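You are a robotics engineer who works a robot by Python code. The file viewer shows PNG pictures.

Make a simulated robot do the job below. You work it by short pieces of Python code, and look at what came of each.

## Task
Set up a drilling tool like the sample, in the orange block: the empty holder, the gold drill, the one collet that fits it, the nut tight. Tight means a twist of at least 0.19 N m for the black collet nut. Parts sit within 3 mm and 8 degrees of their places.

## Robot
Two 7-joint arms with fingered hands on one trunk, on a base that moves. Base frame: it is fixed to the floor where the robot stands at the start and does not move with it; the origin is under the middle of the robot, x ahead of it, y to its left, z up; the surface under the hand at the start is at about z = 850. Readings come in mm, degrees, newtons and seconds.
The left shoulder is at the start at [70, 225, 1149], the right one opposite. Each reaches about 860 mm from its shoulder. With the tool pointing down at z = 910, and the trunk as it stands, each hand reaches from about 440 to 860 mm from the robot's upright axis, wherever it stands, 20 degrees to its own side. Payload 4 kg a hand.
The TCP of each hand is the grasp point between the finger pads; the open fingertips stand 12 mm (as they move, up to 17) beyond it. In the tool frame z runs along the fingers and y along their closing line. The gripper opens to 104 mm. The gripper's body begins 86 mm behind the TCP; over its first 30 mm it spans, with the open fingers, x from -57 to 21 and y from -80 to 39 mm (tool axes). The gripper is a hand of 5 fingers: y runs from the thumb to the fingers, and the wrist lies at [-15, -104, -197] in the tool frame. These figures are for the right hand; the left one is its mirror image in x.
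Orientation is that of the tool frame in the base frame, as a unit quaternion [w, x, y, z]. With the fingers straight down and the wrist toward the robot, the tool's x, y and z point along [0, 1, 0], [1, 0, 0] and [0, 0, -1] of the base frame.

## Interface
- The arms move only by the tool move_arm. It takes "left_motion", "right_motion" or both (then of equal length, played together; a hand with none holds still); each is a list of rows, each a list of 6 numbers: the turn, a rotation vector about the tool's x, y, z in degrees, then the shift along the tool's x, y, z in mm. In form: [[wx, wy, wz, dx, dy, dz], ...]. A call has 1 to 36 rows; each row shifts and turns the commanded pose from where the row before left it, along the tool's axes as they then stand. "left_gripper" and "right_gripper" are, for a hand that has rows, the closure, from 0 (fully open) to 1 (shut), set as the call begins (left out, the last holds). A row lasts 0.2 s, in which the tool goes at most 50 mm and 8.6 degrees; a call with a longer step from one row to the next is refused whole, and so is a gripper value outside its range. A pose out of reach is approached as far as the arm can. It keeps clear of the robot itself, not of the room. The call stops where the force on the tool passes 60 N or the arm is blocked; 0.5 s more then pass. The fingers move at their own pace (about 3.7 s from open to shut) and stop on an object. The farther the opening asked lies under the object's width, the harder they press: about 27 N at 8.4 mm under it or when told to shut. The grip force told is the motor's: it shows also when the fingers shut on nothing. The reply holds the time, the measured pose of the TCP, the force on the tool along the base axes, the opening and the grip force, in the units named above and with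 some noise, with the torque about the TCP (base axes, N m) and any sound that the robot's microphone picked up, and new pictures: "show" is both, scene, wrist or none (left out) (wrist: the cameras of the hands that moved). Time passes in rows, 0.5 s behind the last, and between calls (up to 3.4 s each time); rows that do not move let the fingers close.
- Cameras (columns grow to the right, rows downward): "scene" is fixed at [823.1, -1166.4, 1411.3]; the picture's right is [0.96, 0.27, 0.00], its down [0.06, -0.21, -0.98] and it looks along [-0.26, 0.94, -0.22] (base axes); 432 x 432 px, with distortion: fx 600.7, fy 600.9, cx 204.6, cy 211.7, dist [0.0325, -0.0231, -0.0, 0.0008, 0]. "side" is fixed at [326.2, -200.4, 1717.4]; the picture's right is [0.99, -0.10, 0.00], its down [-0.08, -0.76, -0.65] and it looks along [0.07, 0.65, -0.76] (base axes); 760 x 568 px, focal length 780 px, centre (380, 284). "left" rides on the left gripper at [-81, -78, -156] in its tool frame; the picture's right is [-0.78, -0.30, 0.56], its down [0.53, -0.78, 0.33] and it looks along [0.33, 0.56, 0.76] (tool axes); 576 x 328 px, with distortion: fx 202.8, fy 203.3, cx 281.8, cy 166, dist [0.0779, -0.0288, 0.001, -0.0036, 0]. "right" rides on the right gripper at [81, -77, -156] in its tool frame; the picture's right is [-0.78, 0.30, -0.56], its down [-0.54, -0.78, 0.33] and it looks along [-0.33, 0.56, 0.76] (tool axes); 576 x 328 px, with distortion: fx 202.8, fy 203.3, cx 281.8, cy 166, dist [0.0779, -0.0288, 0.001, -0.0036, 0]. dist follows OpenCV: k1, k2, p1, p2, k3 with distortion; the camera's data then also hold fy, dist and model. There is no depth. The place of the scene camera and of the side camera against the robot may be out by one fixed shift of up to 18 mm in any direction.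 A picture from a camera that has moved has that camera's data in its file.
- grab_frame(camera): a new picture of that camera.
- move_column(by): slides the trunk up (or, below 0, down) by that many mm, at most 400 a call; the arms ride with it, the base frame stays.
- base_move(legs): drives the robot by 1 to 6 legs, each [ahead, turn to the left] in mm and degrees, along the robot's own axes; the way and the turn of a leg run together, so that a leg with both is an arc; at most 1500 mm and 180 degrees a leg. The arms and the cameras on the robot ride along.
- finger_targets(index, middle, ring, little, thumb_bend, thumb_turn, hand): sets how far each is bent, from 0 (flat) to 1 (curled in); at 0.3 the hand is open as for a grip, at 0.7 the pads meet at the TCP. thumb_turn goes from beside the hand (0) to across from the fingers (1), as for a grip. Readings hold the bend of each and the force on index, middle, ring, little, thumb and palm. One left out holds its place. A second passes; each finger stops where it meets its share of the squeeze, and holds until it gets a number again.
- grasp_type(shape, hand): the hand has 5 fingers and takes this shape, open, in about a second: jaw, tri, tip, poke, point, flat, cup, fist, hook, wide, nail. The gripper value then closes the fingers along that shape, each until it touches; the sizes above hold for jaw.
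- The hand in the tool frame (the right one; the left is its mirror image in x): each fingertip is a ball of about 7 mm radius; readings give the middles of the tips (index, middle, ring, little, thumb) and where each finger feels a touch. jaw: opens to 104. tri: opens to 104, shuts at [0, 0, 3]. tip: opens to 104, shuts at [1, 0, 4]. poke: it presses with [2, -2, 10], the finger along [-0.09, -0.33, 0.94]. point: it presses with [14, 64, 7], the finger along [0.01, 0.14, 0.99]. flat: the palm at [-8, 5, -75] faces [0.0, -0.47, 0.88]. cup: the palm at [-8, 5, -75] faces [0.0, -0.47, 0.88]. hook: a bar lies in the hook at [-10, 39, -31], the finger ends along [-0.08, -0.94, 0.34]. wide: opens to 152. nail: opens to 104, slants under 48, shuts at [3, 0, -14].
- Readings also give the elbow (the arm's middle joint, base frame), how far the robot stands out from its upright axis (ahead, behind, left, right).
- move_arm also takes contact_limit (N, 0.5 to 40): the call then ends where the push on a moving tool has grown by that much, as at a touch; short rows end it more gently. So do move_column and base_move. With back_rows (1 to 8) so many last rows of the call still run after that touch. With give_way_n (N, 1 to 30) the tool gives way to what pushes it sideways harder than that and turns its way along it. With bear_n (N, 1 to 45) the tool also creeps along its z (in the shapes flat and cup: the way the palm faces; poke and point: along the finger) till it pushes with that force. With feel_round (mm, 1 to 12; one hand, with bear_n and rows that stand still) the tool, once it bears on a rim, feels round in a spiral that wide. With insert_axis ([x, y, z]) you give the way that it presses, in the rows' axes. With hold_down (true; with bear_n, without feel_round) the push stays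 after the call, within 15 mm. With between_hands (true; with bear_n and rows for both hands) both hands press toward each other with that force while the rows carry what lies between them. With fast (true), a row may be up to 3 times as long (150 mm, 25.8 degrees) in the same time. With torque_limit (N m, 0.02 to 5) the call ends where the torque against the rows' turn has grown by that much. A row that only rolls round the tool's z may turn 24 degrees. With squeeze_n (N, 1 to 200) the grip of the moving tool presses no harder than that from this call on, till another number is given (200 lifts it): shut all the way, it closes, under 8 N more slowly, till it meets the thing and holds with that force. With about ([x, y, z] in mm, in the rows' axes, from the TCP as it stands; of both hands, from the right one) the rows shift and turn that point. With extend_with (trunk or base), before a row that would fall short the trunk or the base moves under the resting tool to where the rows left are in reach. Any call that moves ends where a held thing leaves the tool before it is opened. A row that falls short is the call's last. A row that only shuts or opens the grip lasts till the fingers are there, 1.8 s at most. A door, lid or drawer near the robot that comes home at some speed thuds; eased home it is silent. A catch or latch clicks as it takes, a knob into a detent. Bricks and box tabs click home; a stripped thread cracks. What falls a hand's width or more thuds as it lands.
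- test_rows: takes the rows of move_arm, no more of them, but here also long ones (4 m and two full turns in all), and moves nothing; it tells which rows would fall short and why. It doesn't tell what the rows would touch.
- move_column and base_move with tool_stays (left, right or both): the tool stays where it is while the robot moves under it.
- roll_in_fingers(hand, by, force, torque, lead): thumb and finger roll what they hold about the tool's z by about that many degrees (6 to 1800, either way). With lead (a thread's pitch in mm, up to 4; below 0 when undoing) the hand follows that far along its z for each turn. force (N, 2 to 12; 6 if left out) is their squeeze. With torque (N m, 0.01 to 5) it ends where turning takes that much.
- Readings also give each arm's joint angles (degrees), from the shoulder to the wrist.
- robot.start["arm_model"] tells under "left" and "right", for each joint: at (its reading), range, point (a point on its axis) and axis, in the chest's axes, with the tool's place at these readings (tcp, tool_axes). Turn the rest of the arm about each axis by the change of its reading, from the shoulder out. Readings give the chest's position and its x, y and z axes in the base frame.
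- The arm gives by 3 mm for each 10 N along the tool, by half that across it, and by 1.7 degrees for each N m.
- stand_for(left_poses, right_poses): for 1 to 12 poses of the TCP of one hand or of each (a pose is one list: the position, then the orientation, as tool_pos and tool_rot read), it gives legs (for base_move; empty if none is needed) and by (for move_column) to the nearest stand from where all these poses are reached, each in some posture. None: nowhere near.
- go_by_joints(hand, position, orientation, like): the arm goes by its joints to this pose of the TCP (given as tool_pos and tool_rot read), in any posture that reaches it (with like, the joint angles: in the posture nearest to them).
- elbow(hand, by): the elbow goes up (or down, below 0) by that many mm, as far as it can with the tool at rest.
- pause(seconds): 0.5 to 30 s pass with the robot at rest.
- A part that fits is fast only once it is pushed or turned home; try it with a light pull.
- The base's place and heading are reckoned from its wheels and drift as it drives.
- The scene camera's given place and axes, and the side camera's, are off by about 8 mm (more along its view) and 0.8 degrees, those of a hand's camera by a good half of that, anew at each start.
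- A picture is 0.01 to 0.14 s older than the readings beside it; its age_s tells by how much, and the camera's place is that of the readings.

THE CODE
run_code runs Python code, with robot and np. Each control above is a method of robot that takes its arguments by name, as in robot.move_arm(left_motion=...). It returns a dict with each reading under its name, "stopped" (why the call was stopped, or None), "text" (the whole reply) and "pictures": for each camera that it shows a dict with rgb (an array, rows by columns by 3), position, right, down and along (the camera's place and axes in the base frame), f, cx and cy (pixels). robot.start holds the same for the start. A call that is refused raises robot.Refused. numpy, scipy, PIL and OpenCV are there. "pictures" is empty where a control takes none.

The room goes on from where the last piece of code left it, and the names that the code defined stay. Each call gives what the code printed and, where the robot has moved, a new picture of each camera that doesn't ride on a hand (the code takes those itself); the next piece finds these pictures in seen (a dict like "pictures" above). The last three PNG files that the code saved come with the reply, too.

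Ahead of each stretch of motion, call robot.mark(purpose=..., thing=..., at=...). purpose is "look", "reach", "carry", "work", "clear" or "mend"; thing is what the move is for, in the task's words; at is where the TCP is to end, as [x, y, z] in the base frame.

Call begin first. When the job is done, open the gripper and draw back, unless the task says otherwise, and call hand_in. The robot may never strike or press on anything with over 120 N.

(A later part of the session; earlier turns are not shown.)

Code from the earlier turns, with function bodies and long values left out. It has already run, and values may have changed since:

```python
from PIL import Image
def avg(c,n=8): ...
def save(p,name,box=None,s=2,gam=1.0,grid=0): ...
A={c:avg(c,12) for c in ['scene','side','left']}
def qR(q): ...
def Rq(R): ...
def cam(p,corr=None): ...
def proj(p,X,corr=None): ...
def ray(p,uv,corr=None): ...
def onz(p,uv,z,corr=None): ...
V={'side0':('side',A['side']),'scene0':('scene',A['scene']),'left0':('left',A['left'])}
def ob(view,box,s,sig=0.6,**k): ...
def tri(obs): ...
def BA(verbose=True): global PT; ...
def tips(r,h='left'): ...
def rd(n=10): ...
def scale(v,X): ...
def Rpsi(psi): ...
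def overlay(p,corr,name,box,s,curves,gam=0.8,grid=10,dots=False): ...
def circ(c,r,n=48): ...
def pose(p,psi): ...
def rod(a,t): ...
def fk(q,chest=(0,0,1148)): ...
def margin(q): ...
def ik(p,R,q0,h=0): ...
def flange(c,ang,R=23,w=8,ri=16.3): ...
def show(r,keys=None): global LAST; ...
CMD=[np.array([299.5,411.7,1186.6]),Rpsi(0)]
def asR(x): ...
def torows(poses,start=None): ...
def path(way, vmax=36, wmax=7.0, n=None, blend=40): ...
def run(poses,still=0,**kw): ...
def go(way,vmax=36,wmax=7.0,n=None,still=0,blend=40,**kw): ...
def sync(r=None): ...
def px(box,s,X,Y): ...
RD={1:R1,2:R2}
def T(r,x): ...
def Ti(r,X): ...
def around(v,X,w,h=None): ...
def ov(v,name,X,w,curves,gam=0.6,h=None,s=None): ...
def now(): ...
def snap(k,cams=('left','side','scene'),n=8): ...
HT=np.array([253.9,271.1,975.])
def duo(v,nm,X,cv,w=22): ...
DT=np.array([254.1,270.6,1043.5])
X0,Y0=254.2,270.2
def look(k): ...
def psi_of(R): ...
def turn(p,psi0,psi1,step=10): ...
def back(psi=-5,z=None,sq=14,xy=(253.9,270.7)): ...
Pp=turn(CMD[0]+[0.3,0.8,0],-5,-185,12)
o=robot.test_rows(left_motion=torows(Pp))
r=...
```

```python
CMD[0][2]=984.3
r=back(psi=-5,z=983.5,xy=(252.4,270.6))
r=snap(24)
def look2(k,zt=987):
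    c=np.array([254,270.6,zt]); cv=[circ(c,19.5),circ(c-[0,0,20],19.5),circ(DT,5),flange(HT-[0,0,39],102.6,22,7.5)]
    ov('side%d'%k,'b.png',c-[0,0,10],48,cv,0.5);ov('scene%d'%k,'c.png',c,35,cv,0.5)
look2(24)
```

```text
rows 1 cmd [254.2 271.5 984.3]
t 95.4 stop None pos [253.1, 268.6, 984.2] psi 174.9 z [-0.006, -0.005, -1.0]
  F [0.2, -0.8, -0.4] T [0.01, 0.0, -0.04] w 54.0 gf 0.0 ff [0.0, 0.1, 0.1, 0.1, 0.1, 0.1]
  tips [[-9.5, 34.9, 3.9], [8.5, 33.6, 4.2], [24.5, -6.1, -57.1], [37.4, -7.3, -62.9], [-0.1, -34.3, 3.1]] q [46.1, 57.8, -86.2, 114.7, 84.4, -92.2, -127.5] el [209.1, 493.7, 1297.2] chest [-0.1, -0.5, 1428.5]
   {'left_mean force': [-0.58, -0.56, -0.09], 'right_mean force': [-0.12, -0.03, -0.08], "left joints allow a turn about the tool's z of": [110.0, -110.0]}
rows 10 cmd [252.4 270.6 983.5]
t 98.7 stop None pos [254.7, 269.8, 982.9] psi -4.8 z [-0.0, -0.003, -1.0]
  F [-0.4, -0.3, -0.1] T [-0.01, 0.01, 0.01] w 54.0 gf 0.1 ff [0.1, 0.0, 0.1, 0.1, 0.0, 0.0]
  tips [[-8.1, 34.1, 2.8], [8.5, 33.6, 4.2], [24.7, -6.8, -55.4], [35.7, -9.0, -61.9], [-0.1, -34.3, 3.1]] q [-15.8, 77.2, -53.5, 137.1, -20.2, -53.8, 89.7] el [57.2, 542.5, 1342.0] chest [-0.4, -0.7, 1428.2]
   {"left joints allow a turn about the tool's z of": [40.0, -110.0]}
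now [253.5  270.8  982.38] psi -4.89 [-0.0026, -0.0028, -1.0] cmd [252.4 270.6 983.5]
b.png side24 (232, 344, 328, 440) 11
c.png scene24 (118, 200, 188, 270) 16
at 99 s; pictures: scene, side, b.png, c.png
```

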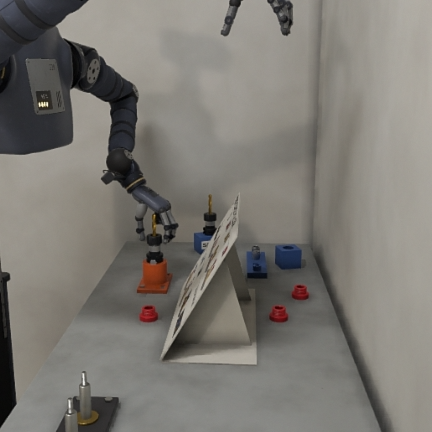

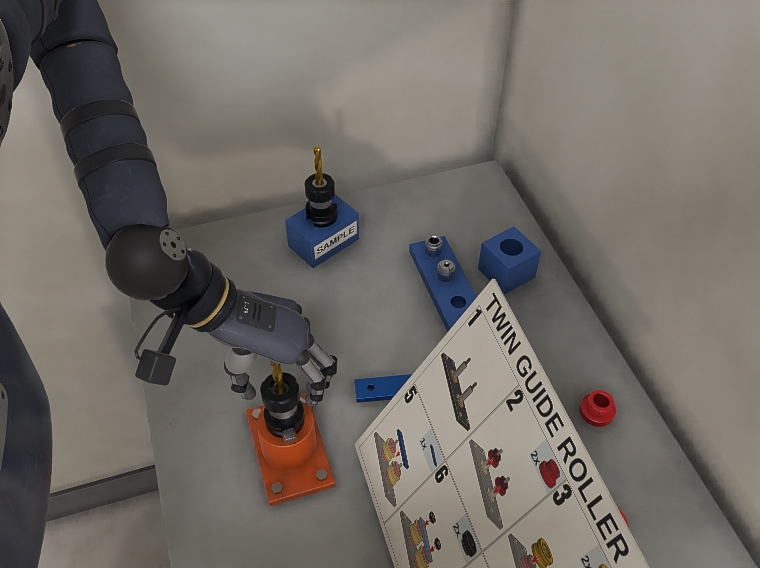

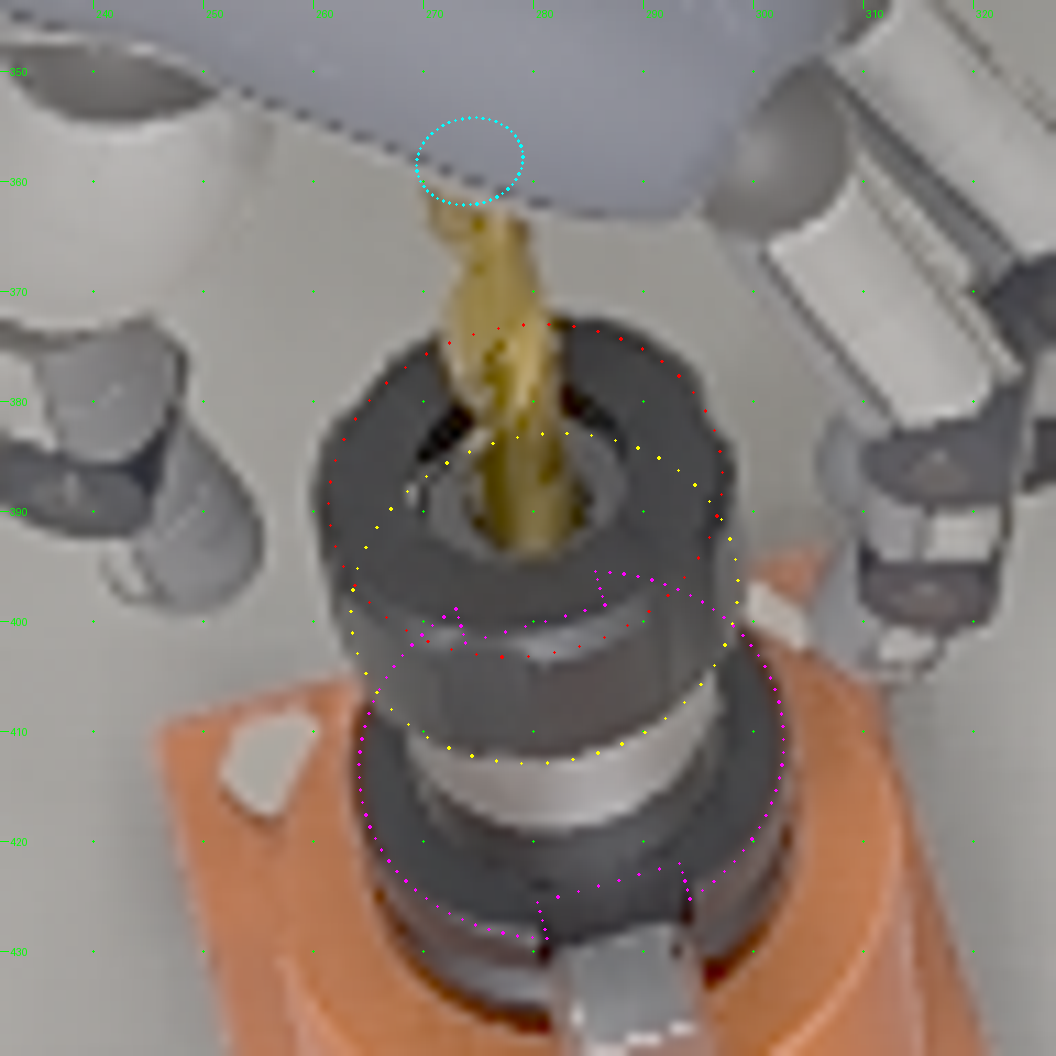

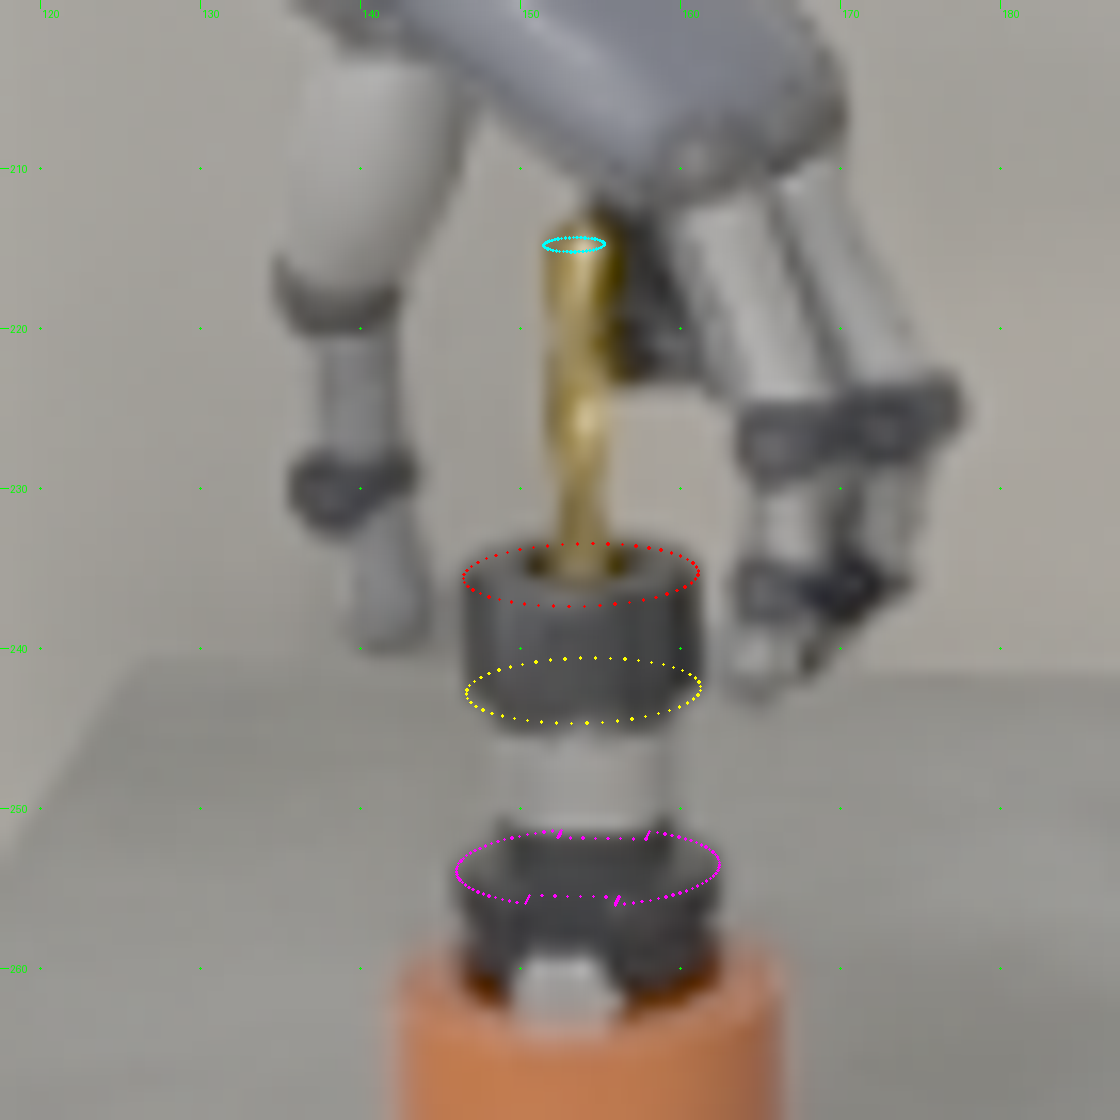

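```python
def inhand(r):
    t=np.array(r['left_fingertips'])[[0,1,4],:2]
    y=(t[:2,1].mean()+1.6+t[2,1])/2; x=(t[:2,0].mean()+t[2,0])/2
    return np.array([x,y,0])
def stroke(tl=0.15,sq=14,end=-185,step=12):
    robot.mark(purpose='work',thing='black collet nut',at=[254,270,982])
    r=run([],still=2,left_gripper=1.0,squeeze_n=sq)
    e=inhand(r); print('inhand',e)
    tgt=np.array([254.0,269.9,CMD[0][2]])-Rpsi(end)@e
    Pp=turn(tgt,-5,end,step)
    o=robot.test_rows(left_motion=torows(Pp)); assert o['text'].startswith('every row'),o['text']
    return run(Pp,bear_n=3,torque_limit=tl)
r=stroke()
r=snap(25); look2(25)
```

```text
rows 2 cmd [252.4 270.6 983.5]
t 100.6 stop None pos [254.2, 269.8, 983.0] psi -4.9 z [-0.004, -0.001, -1.0]
  F [0.6, 1.0, -0.7] T [0.0, 0.01, -0.03] w 34.1 gf 12.0 ff [5.1, 5.3, 0.0, 0.1, 9.9, 0.0]
  tips [[-9.0, 23.5, 4.0], [8.4, 22.8, 3.8], [25.4, -6.4, -61.8], [36.1, -7.7, -68.3], [-0.2, -26.9, 3.6]] q [-15.7, 77.3, -53.5, 137.2, -20.1, -53.8, 89.6] el [58.3, 545.1, 1342.9] chest [-0.2, -0.6, 1428.2]
   {'left_mean force': [0.12, -0.16, 0.14], 'left_touch': [[-7.6, 18.8, 4.0], [7.1, 18.7, 4.5], None, None, [-0.6, -21.0, 3.7]], 'right_mean force': [0.16, -0.04, -0.03], "left joints allow a turn about the tool's z of": [40.0, -110.0]}
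inhand [-0.25 -1.07  0.  ]
rows 16 cmd [252.91 269.74 983.5 ]
t 104.4 stop None pos [253.8, 270.2, 980.8] psi 175.2 z [-0.0, -0.006, -1.0]
  F [-3.8, 1.4, 2.6] T [-0.03, 0.0, 0.05] w 34.6 gf 13.7 ff [8.6, 8.2, 0.1, 0.1, 12.5, 0.0]
  tips [[-10.9, 23.6, 4.0], [8.5, 23.2, 2.9], [25.0, -5.4, -66.1], [36.7, -4.7, -70.5], [0.0, -25.4, 3.1]] q [37.3, 57.1, -75.9, 114.0, 81.0, -96.4, -128.5] el [190.8, 491.7, 1273.7] chest [0.3, -0.0, 1428.8]
   {'left_touch': [[-6.6, 20.7, 4.2], [6.8, 19.7, 3.4], None, None, [-1.5, -19.7, 3.2]], "left joints allow a turn about the tool's z of": [110.0, -110.0]}
now [252.23 267.98 980.97] psi 175.14 [0.0013, -0.0062, -1.0] cmd [252.91 269.74 983.5 ]
b.png side25 (232, 344, 328, 440) 11
c.png scene25 (118, 200, 188, 270) 16
at 104 s; pictures: scene, side, b.png, c.png
```

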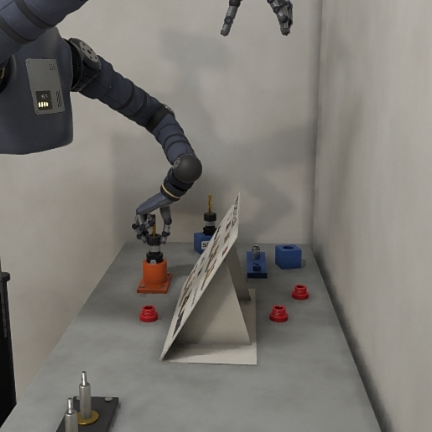

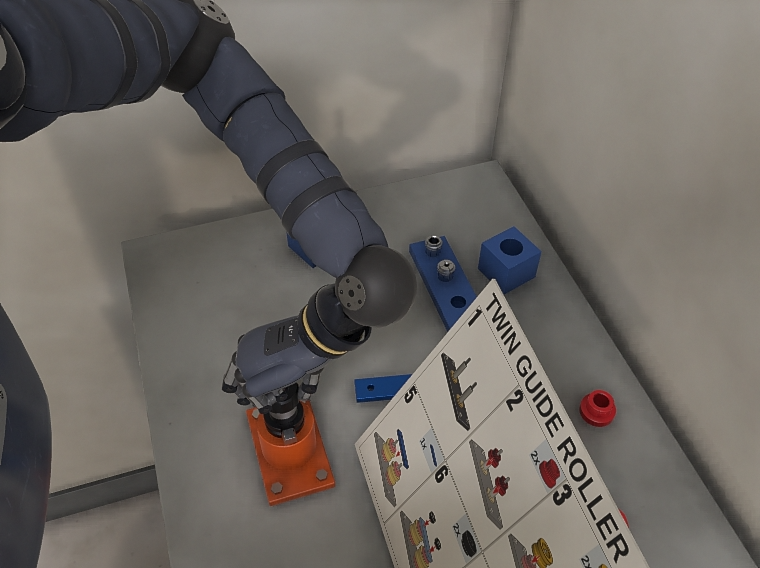

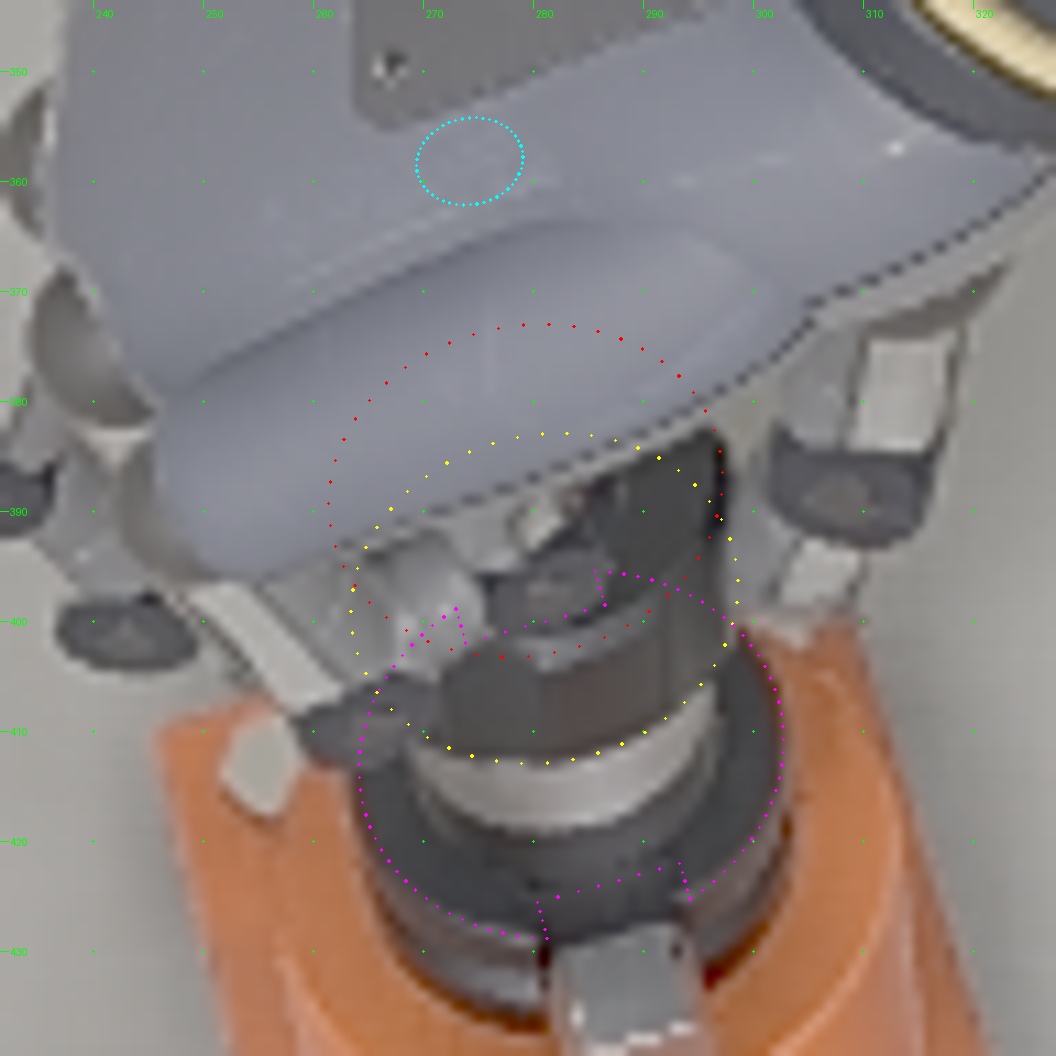

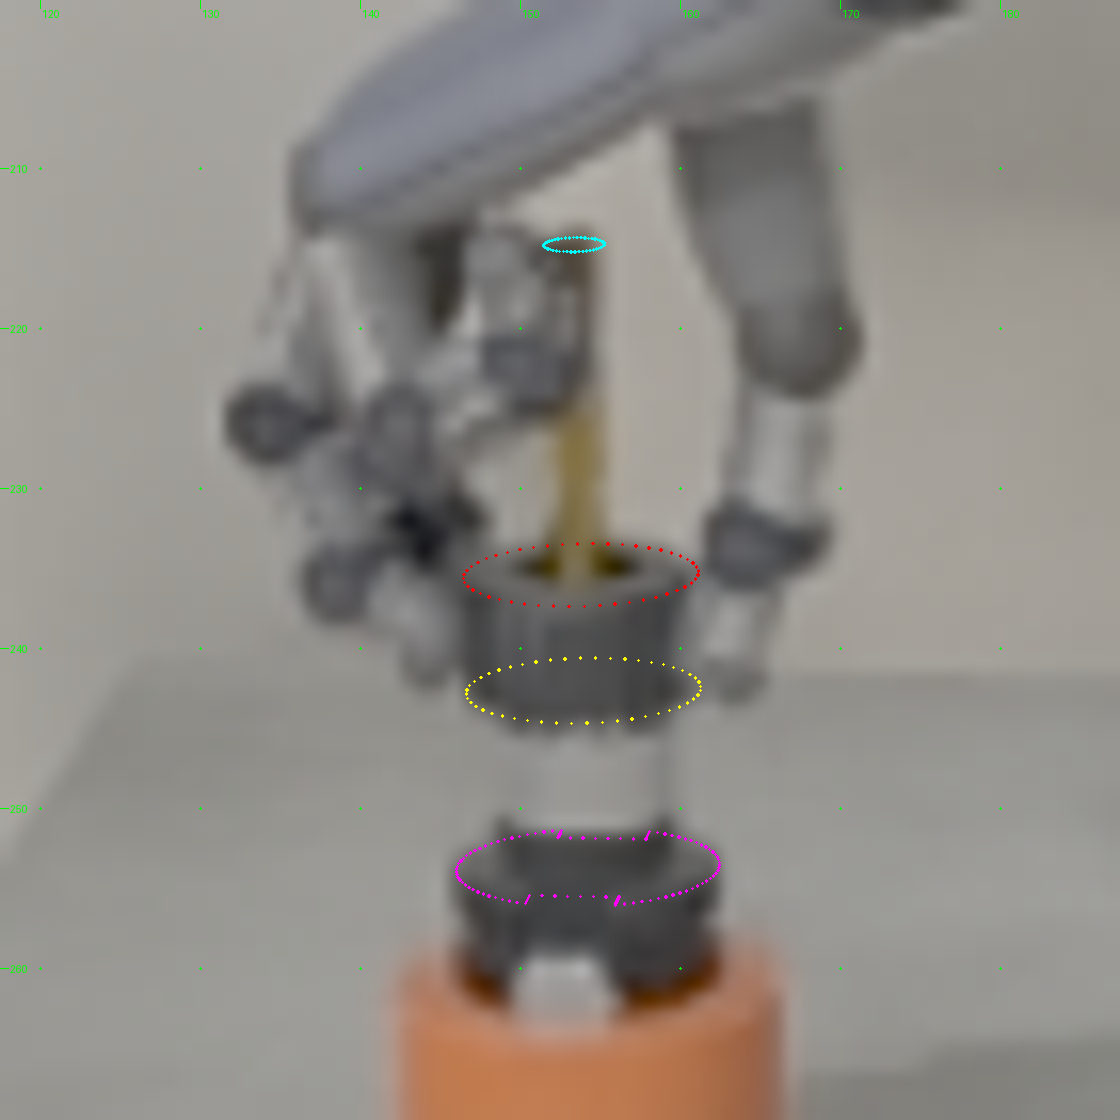

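```python
CMD[0][2]=981.0
r=back(psi=-5,z=982.5,xy=(252.2,270.6))
r=snap(26)
r=stroke()
r=snap(27); look2(26); 
c=np.array([254,270.6,987]); ov('scene27','a.png',c,35,[circ(c,19.5),circ(c-[0,0,20],19.5),circ(DT,5),flange(HT-[0,0,39],102.6,22,7.5)],0.5)
```

```text
rows 1 cmd [252.91 269.74 981.  ]
t 105.9 stop None pos [254.1, 269.3, 978.9] psi 175.1 z [-0.001, -0.001, -1.0]
  F [0.1, -0.2, 0.0] T [-0.02, 0.0, -0.03] w 53.9 gf 0.0 ff [0.0, 0.1, 0.1, 0.1, 0.0, 0.0]
  tips [[-9.4, 34.0, 3.6], [9.2, 34.2, 3.7], [25.0, -7.2, -58.1], [36.6, -7.7, -62.7], [0.0, -35.0, 2.7]] q [37.2, 56.8, -76.0, 113.9, 80.8, -96.5, -128.3] el [191.1, 489.2, 1276.2] chest [0.1, -0.2, 1428.4]
   {'left_mean force': [-0.74, 0.52, 1.11], 'right_mean force': [-0.27, 0.16, 0.24], "left joints allow a turn about the tool's z of": [110.0, -110.0]}
rows 10 cmd [252.2 270.6 982.5]
t 109.1 stop None pos [253.7, 271.2, 983.0] psi -4.6 z [0.0, 0.0, -1.0]
  F [0.3, -0.3, 0.4] T [0.01, -0.04, -0.02] w 53.8 gf 0.0 ff [0.1, 0.0, 0.0, 0.0, 0.1, 0.0]
  tips [[-9.4, 34.0, 3.6], [9.2, 34.2, 3.7], [24.9, -7.4, -56.7], [36.6, -7.7, -62.7], [0.0, -35.0, 2.7]] q [-34.4, 71.7, -32.2, 137.1, -17.5, -51.7, 80.7] el [20.9, 534.9, 1325.2] chest [-0.2, -0.3, 1428.8]
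   {"left joints allow a turn about the tool's z of": [40.0, -110.0]}
now [253.69 271.37 982.45] psi -4.67 [-0.0001, 0.002, -1.0] cmd [252.2 270.6 982.5]
rows 2 cmd [252.2 270.6 982.5]
t 111.0 stop None pos [254.7, 271.4, 980.2] psi -4.9 z [0.0, 0.0, -1.0]
  F [0.2, 0.4, 0.2] T [0.0, -0.01, -0.02] w 34.8 gf 11.2 ff [5.5, 3.5, 0.1, 0.0, 9.4, 0.0]
  tips [[-10.1, 23.6, 3.6], [8.7, 23.6, 3.1], [23.9, -6.5, -61.7], [36.1, -8.5, -67.0], [-0.7, -26.2, 3.1]] q [-34.2, 71.5, -32.4, 137.0, -17.4, -51.6, 80.3] el [18.0, 531.0, 1325.0] chest [0.1, -0.1, 1428.7]
   {'left_mean force': [0.31, 0.1, 0.11], 'left_touch': [[-6.9, 19.3, 3.9], [6.9, 17.8, 3.4], None, None, [0.4, -21.5, 2.8]], 'right_mean force': [0.24, 0.02, 0.01], "left joints allow a turn about the tool's z of": [40.0, -110.0]}
inhand [-0.7 -0.5  0. ]
rows 16 cmd [253.44 269.25 982.5 ]
t 114.5 stop None pos [253.5, 270.0, 979.8] psi 175.4 z [0.004, -0.002, -1.0]
  F [-3.1, 1.6, 3.5] T [-0.02, 0.0, 0.02] w 31.8 gf 14.4 ff [8.4, 7.3, 0.1, 0.1, 12.3, 0.0]
  tips [[-10.1, 23.6, 3.6], [10.0, 23.4, 3.9], [24.2, -4.0, -64.0], [36.8, -6.1, -69.7], [-1.0, -25.7, 3.3]] q [31.6, 56.4, -69.1, 114.1, 78.8, -99.3, -129.0] el [180.8, 487.3, 1262.4] chest [-0.4, -0.5, 1430.1]
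   {'left_touch': [[-6.5, 18.4, 4.7], [8.6, 18.9, 4.8], None, None, [-0.4, -19.9, 2.6]], "left joints allow a turn about the tool's z of": [110.0, -110.0]}
now [252.34 268.85 980.29] psi 175.31 [0.0057, -0.0034, -1.0] cmd [253.44 269.25 982.5 ]
b.png side26 (232, 344, 328, 440) 11
c.png scene26 (118, 200, 188, 270) 16
a.png scene27 (118, 200, 188, 270) 16
at 115 s; pictures: scene, side, b.png, c.png, a.png
```

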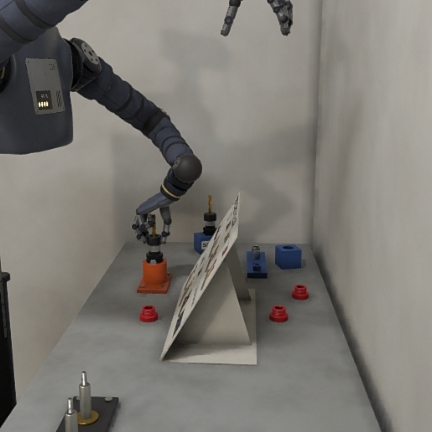

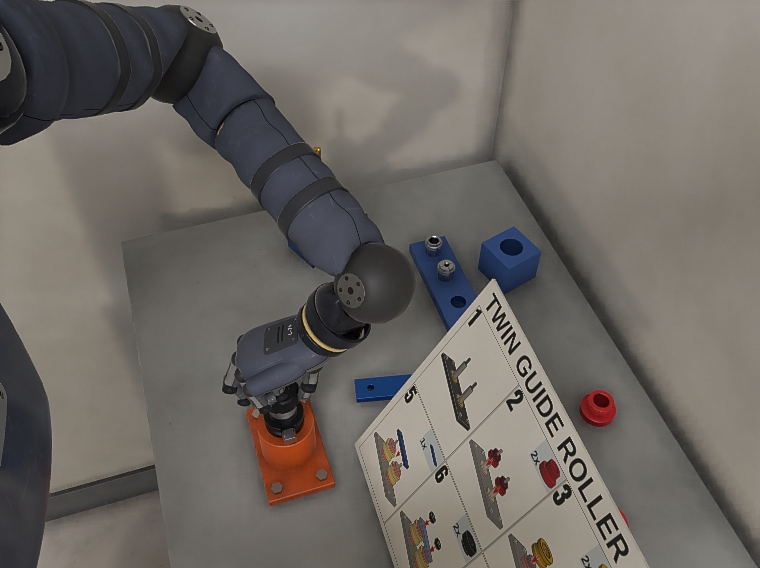

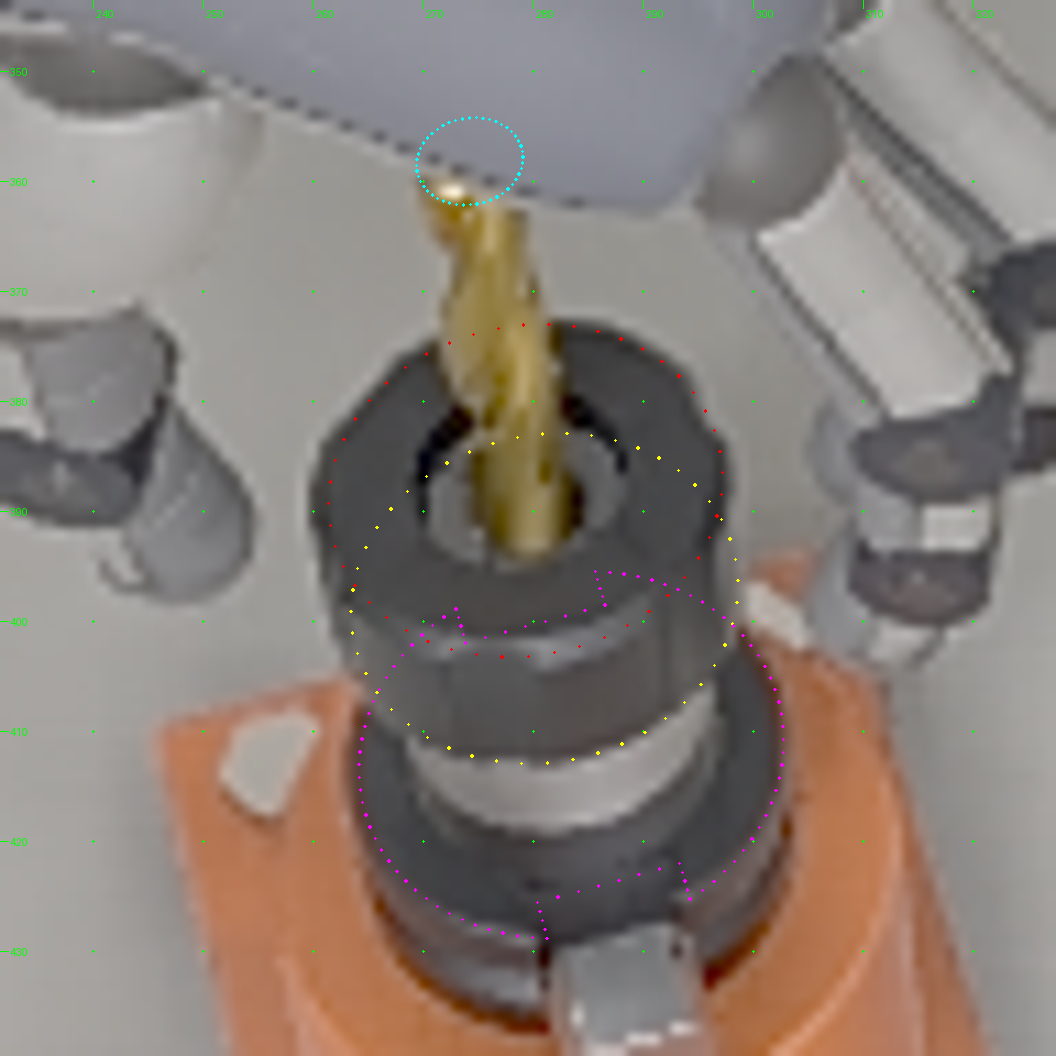

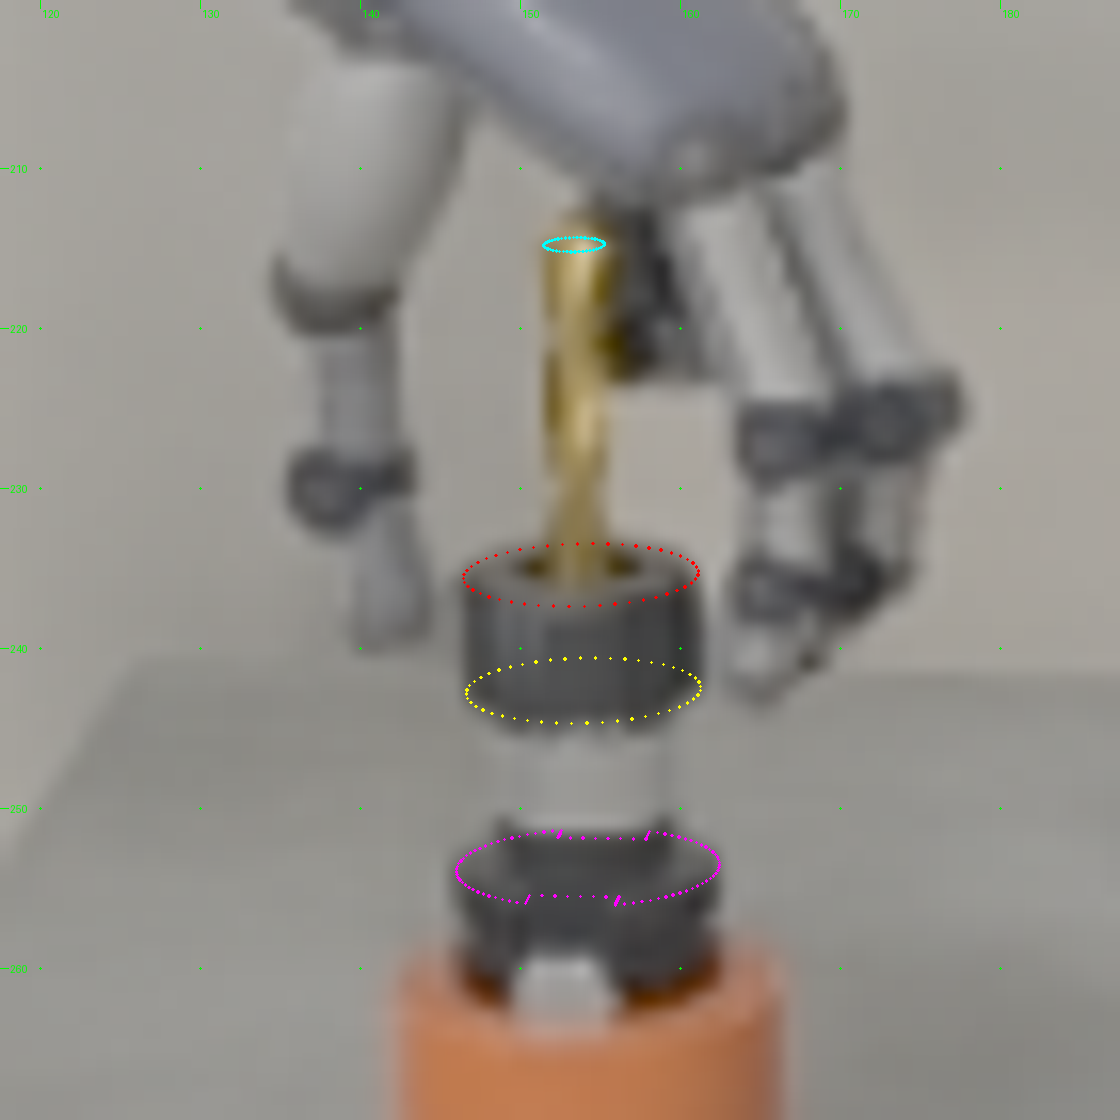

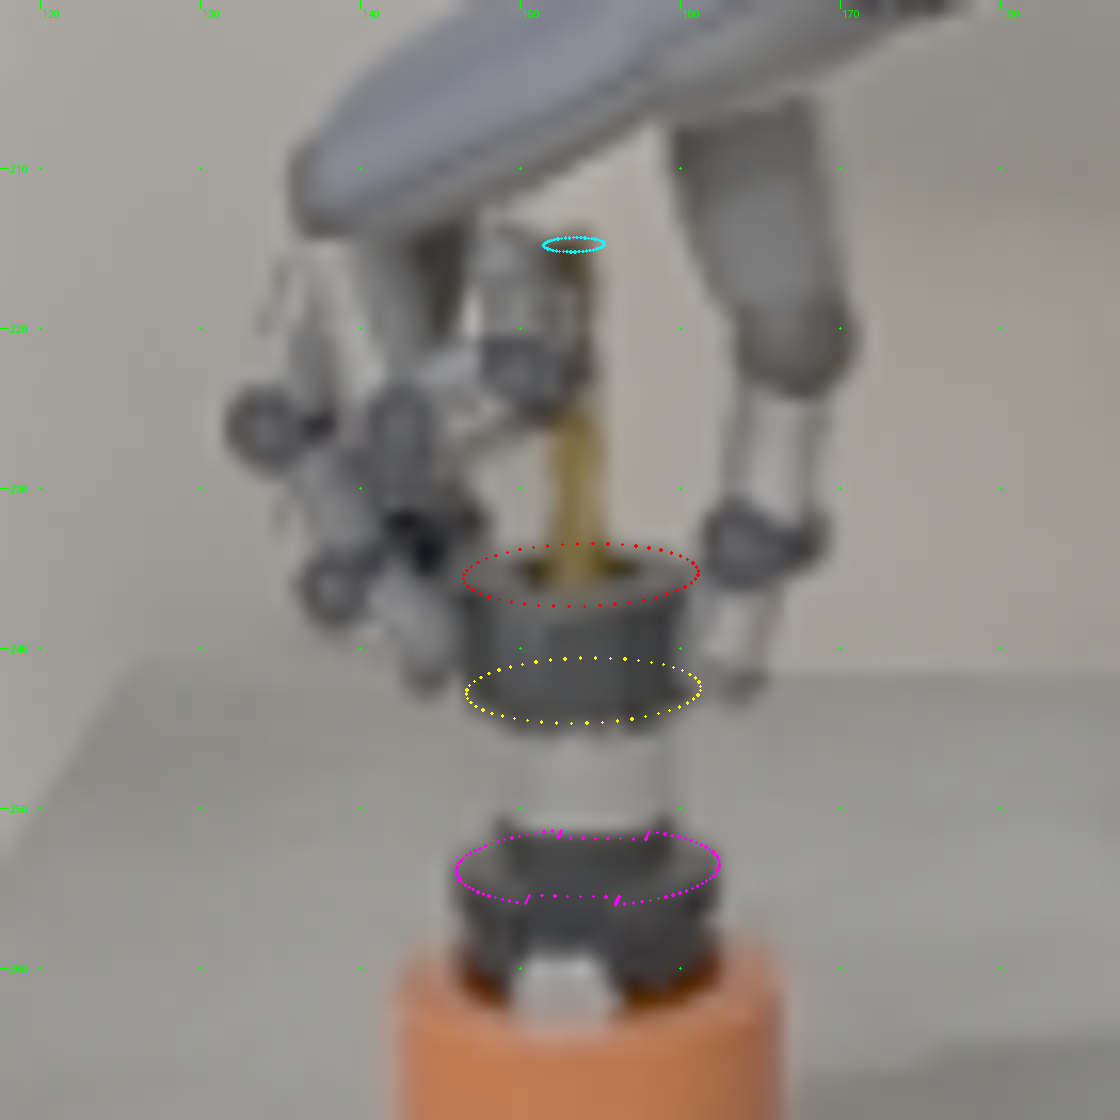

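```python
for k in [20,21,22,24,25,26,27]:
    g=V['scene%d'%k][1]['rgb'].mean(2); 
    prof=g[240:249,152:156].mean(1); lo=prof[:2].mean(); hi=prof[-2:].mean()
    prof2=g[248:255,152:156].mean(1); lo2=prof2[-2:].mean(); hi2=prof2[:2].mean()
    e1=239.5+((hi-prof)/(hi-lo)).sum(); e2=247.5+((prof2-lo2)/(hi2-lo2)).sum()
    print(k,round(e1,2),round(e2,2),'gap mm',round((e2-e1)*scale('scene0',HT)/0.955,2))
g=A['scene']['rgb'].mean(2); prof=g[216:225,208:212].mean(1); lo=prof[:3].mean(); hi=prof[-2:].mean(); prof2=g[223:229,208:212].mean(1); lo2=prof2[-2:].mean(); hi2=prof2[:2].mean()
e1=215.5+((hi-prof)/(hi-lo)).sum(); e2=222.5+((prof2-lo2)/(hi2-lo2)).sum(); S=PT['stip']
print('sample',e1,e2,(e2-e1)*scale('scene0',S-[0,0,80])/0.97)
c=np.array([S[0],S[1],973.]); cv=[circ(c,19.5),circ(c-[0,0,20],19.5),circ(c+[0,0,59.5],5),flange(c-[0,0,48],20,22,7.5)]
ov('side0','a.png',c,45,cv,0.5); ov('scene0','b.png',c,30,cv,0.5)
```

```text
20 244.52 251.68 gap mm 20.01
21 244.26 251.87 gap mm 21.27
22 244.38 251.83 gap mm 20.84
24 245.31 251.67 gap mm 17.77
25 245.4 251.69 gap mm 17.6
26 245.38 251.69 gap mm 17.65
27 245.48 251.7 gap mm 17.39
sample 221.2462881079823 225.6794437726723 14.550910512331182
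a.png side0 (274, 137, 364, 227) 12
b.png scene0 (179, 183, 239, 243) 18
at 115 s; pictures: a.png, b.png
```

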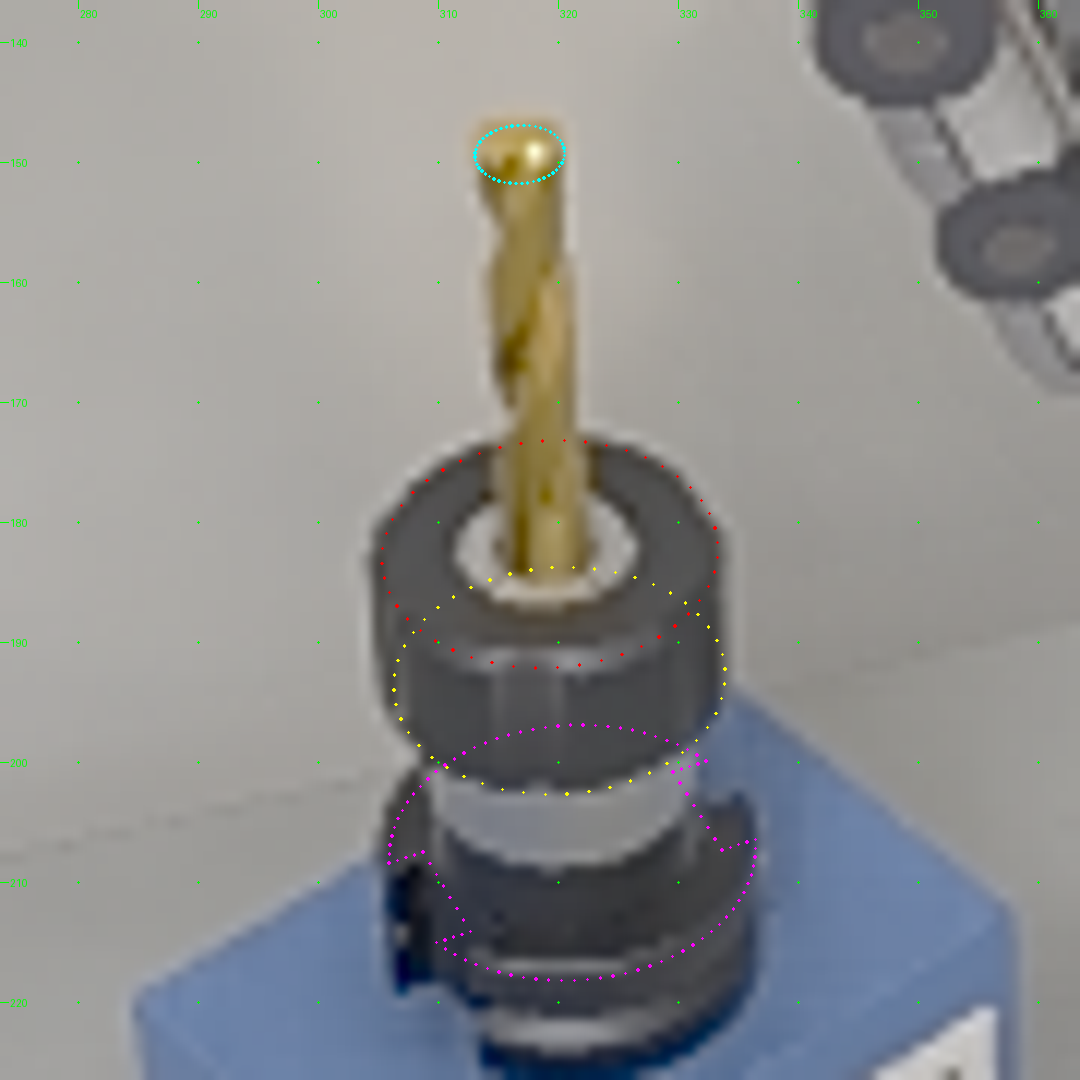

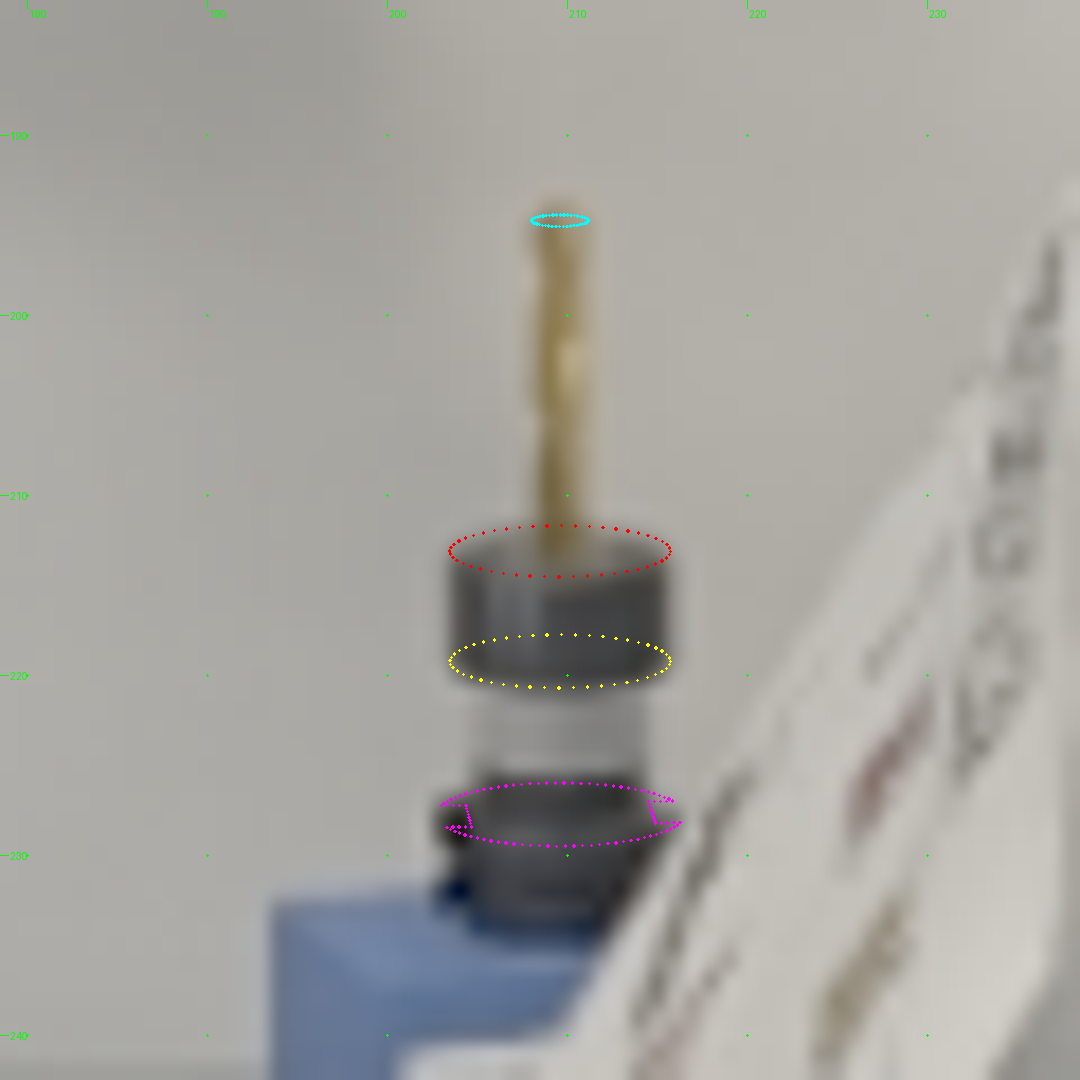

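```python
CMD[0][2]=979.6
r=back(psi=-5,z=982.5,xy=(252.0,270.4))
r=snap(28)
r=stroke()
r=snap(29)
def strip(ks,cam_,name,box,s):
    ims=[save(V[cam_+str(k)][1],name,box,s,0.5,10) for k in ks]
    im=Image.new('RGB',(sum(i.width for i in ims),ims[0].height))
    for j,i in enumerate(ims): im.paste(i,(j*i.width,0))
    im.save(name)
strip([22,24,26,28],'side','a.png',(255,350,305,440),8)
strip([24,26,28,29],'scene','b.png',(138,205,170,270),12)
```

```text
rows 1 cmd [253.44 269.25 979.6 ]
t 116.9 stop None pos [253.6, 270.5, 979.9] psi 175.2 z [0.004, -0.002, -1.0]
  F [0.6, 0.0, -0.1] T [0.02, -0.02, 0.01] w 54.0 gf 0.0 ff [0.1, 0.0, 0.1, 0.0, 0.1, 0.0]
  tips [[-8.9, 33.4, 3.3], [8.3, 34.6, 4.2], [25.1, -8.0, -58.9], [36.8, -7.6, -62.6], [-0.3, -35.2, 3.2]] q [31.5, 56.5, -69.0, 114.3, 78.7, -99.3, -129.1] el [180.8, 487.3, 1262.4] chest [0.0, 0.9, 1429.5]
   {'left_mean force': [-0.33, 0.13, 0.2], 'right_mean force': [0.03, 0.06, -0.06], "left joints allow a turn about the tool's z of": [110.0, -110.0]}
rows 10 cmd [252.  270.4 982.5]
t 120.6 stop None pos [253.4, 270.8, 982.9] psi -4.6 z [-0.003, 0.003, -1.0]
  F [-0.9, -0.3, 0.2] T [-0.01, 0.0, 0.0] w 54.0 gf 0.1 ff [0.1, 0.1, 0.1, 0.0, 0.1, 0.0]
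  tips [[-8.7, 35.4, 3.5], [7.5, 34.5, 3.6], [25.2, -6.9, -56.0], [36.8, -8.2, -61.2], [-0.3, -35.2, 3.2]] q [-41.9, 66.3, -22.4, 137.1, -14.3, -50.1, 72.6] el [-8.6, 523.0, 1312.7] chest [0.0, 0.6, 1429.3]
   {"left joints allow a turn about the tool's z of": [40.0, -110.0]}
now [252.33 270.62 984.04] psi -4.74 [-0.0011, 0.003, -1.0] cmd [252.  270.4 982.5]
rows 2 cmd [252.  270.4 982.5]
t 122.3 stop None pos [253.2, 270.9, 982.4] psi -4.8 z [-0.003, 0.003, -1.0]
  F [1.4, 0.7, 0.4] T [0.0, -0.04, 0.02] w 34.0 gf 14.2 ff [6.8, 6.6, 0.0, 0.1, 13.6, 0.1]
  tips [[-9.6, 23.5, 3.9], [8.6, 23.4, 4.4], [23.3, -6.8, -61.0], [35.9, -7.4, -66.4], [0.0, -25.5, 2.6]] q [-41.9, 66.2, -22.4, 137.1, -14.5, -50.0, 72.6] el [-8.6, 523.0, 1312.7] chest [0.3, -0.3, 1430.1]
   {'left_mean force': [0.14, 0.0, 0.09], 'left_touch': [[-7.2, 18.5, 2.8], [6.2, 19.2, 4.0], None, None, [-0.8, -20.1, 3.5]], 'right_mean force': [-0.16, 0.18, 0.28], "left joints allow a turn about the tool's z of": [40.0, -110.0]}
inhand [-0.25 -0.22  0.  ]
rows 16 cmd [253.75 269.67 982.5 ]
t 125.8 stop None pos [252.9, 270.2, 979.9] psi 175.7 z [-0.003, 0.003, -1.0]
  F [-2.7, 1.4, 2.7] T [-0.03, 0.0, -0.01] w 33.0 gf 14.2 ff [8.6, 8.7, 0.0, 0.1, 13.0, 0.1]
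  tips [[-9.6, 23.5, 3.9], [8.6, 24.1, 3.8], [24.4, -4.7, -66.1], [37.1, -6.1, -70.1], [-0.1, -24.6, 3.0]] q [30.0, 55.6, -66.9, 113.7, 78.4, -100.9, -128.9] el [180.2, 486.4, 1256.8] chest [0.1, -0.6, 1427.8]
   {'left_touch': [[-7.5, 19.9, 3.6], [7.3, 20.0, 4.5], None, None, [0.2, -20.1, 3.2]], "left joints allow a turn about the tool's z of": [110.0, -110.0]}
now [251.31 268.39 981.32] psi 175.67 [-0.0034, -0.0003, -1.0] cmd [253.75 269.67 982.5 ]
at 126 s; pictures: scene, side, a.png, b.png
```

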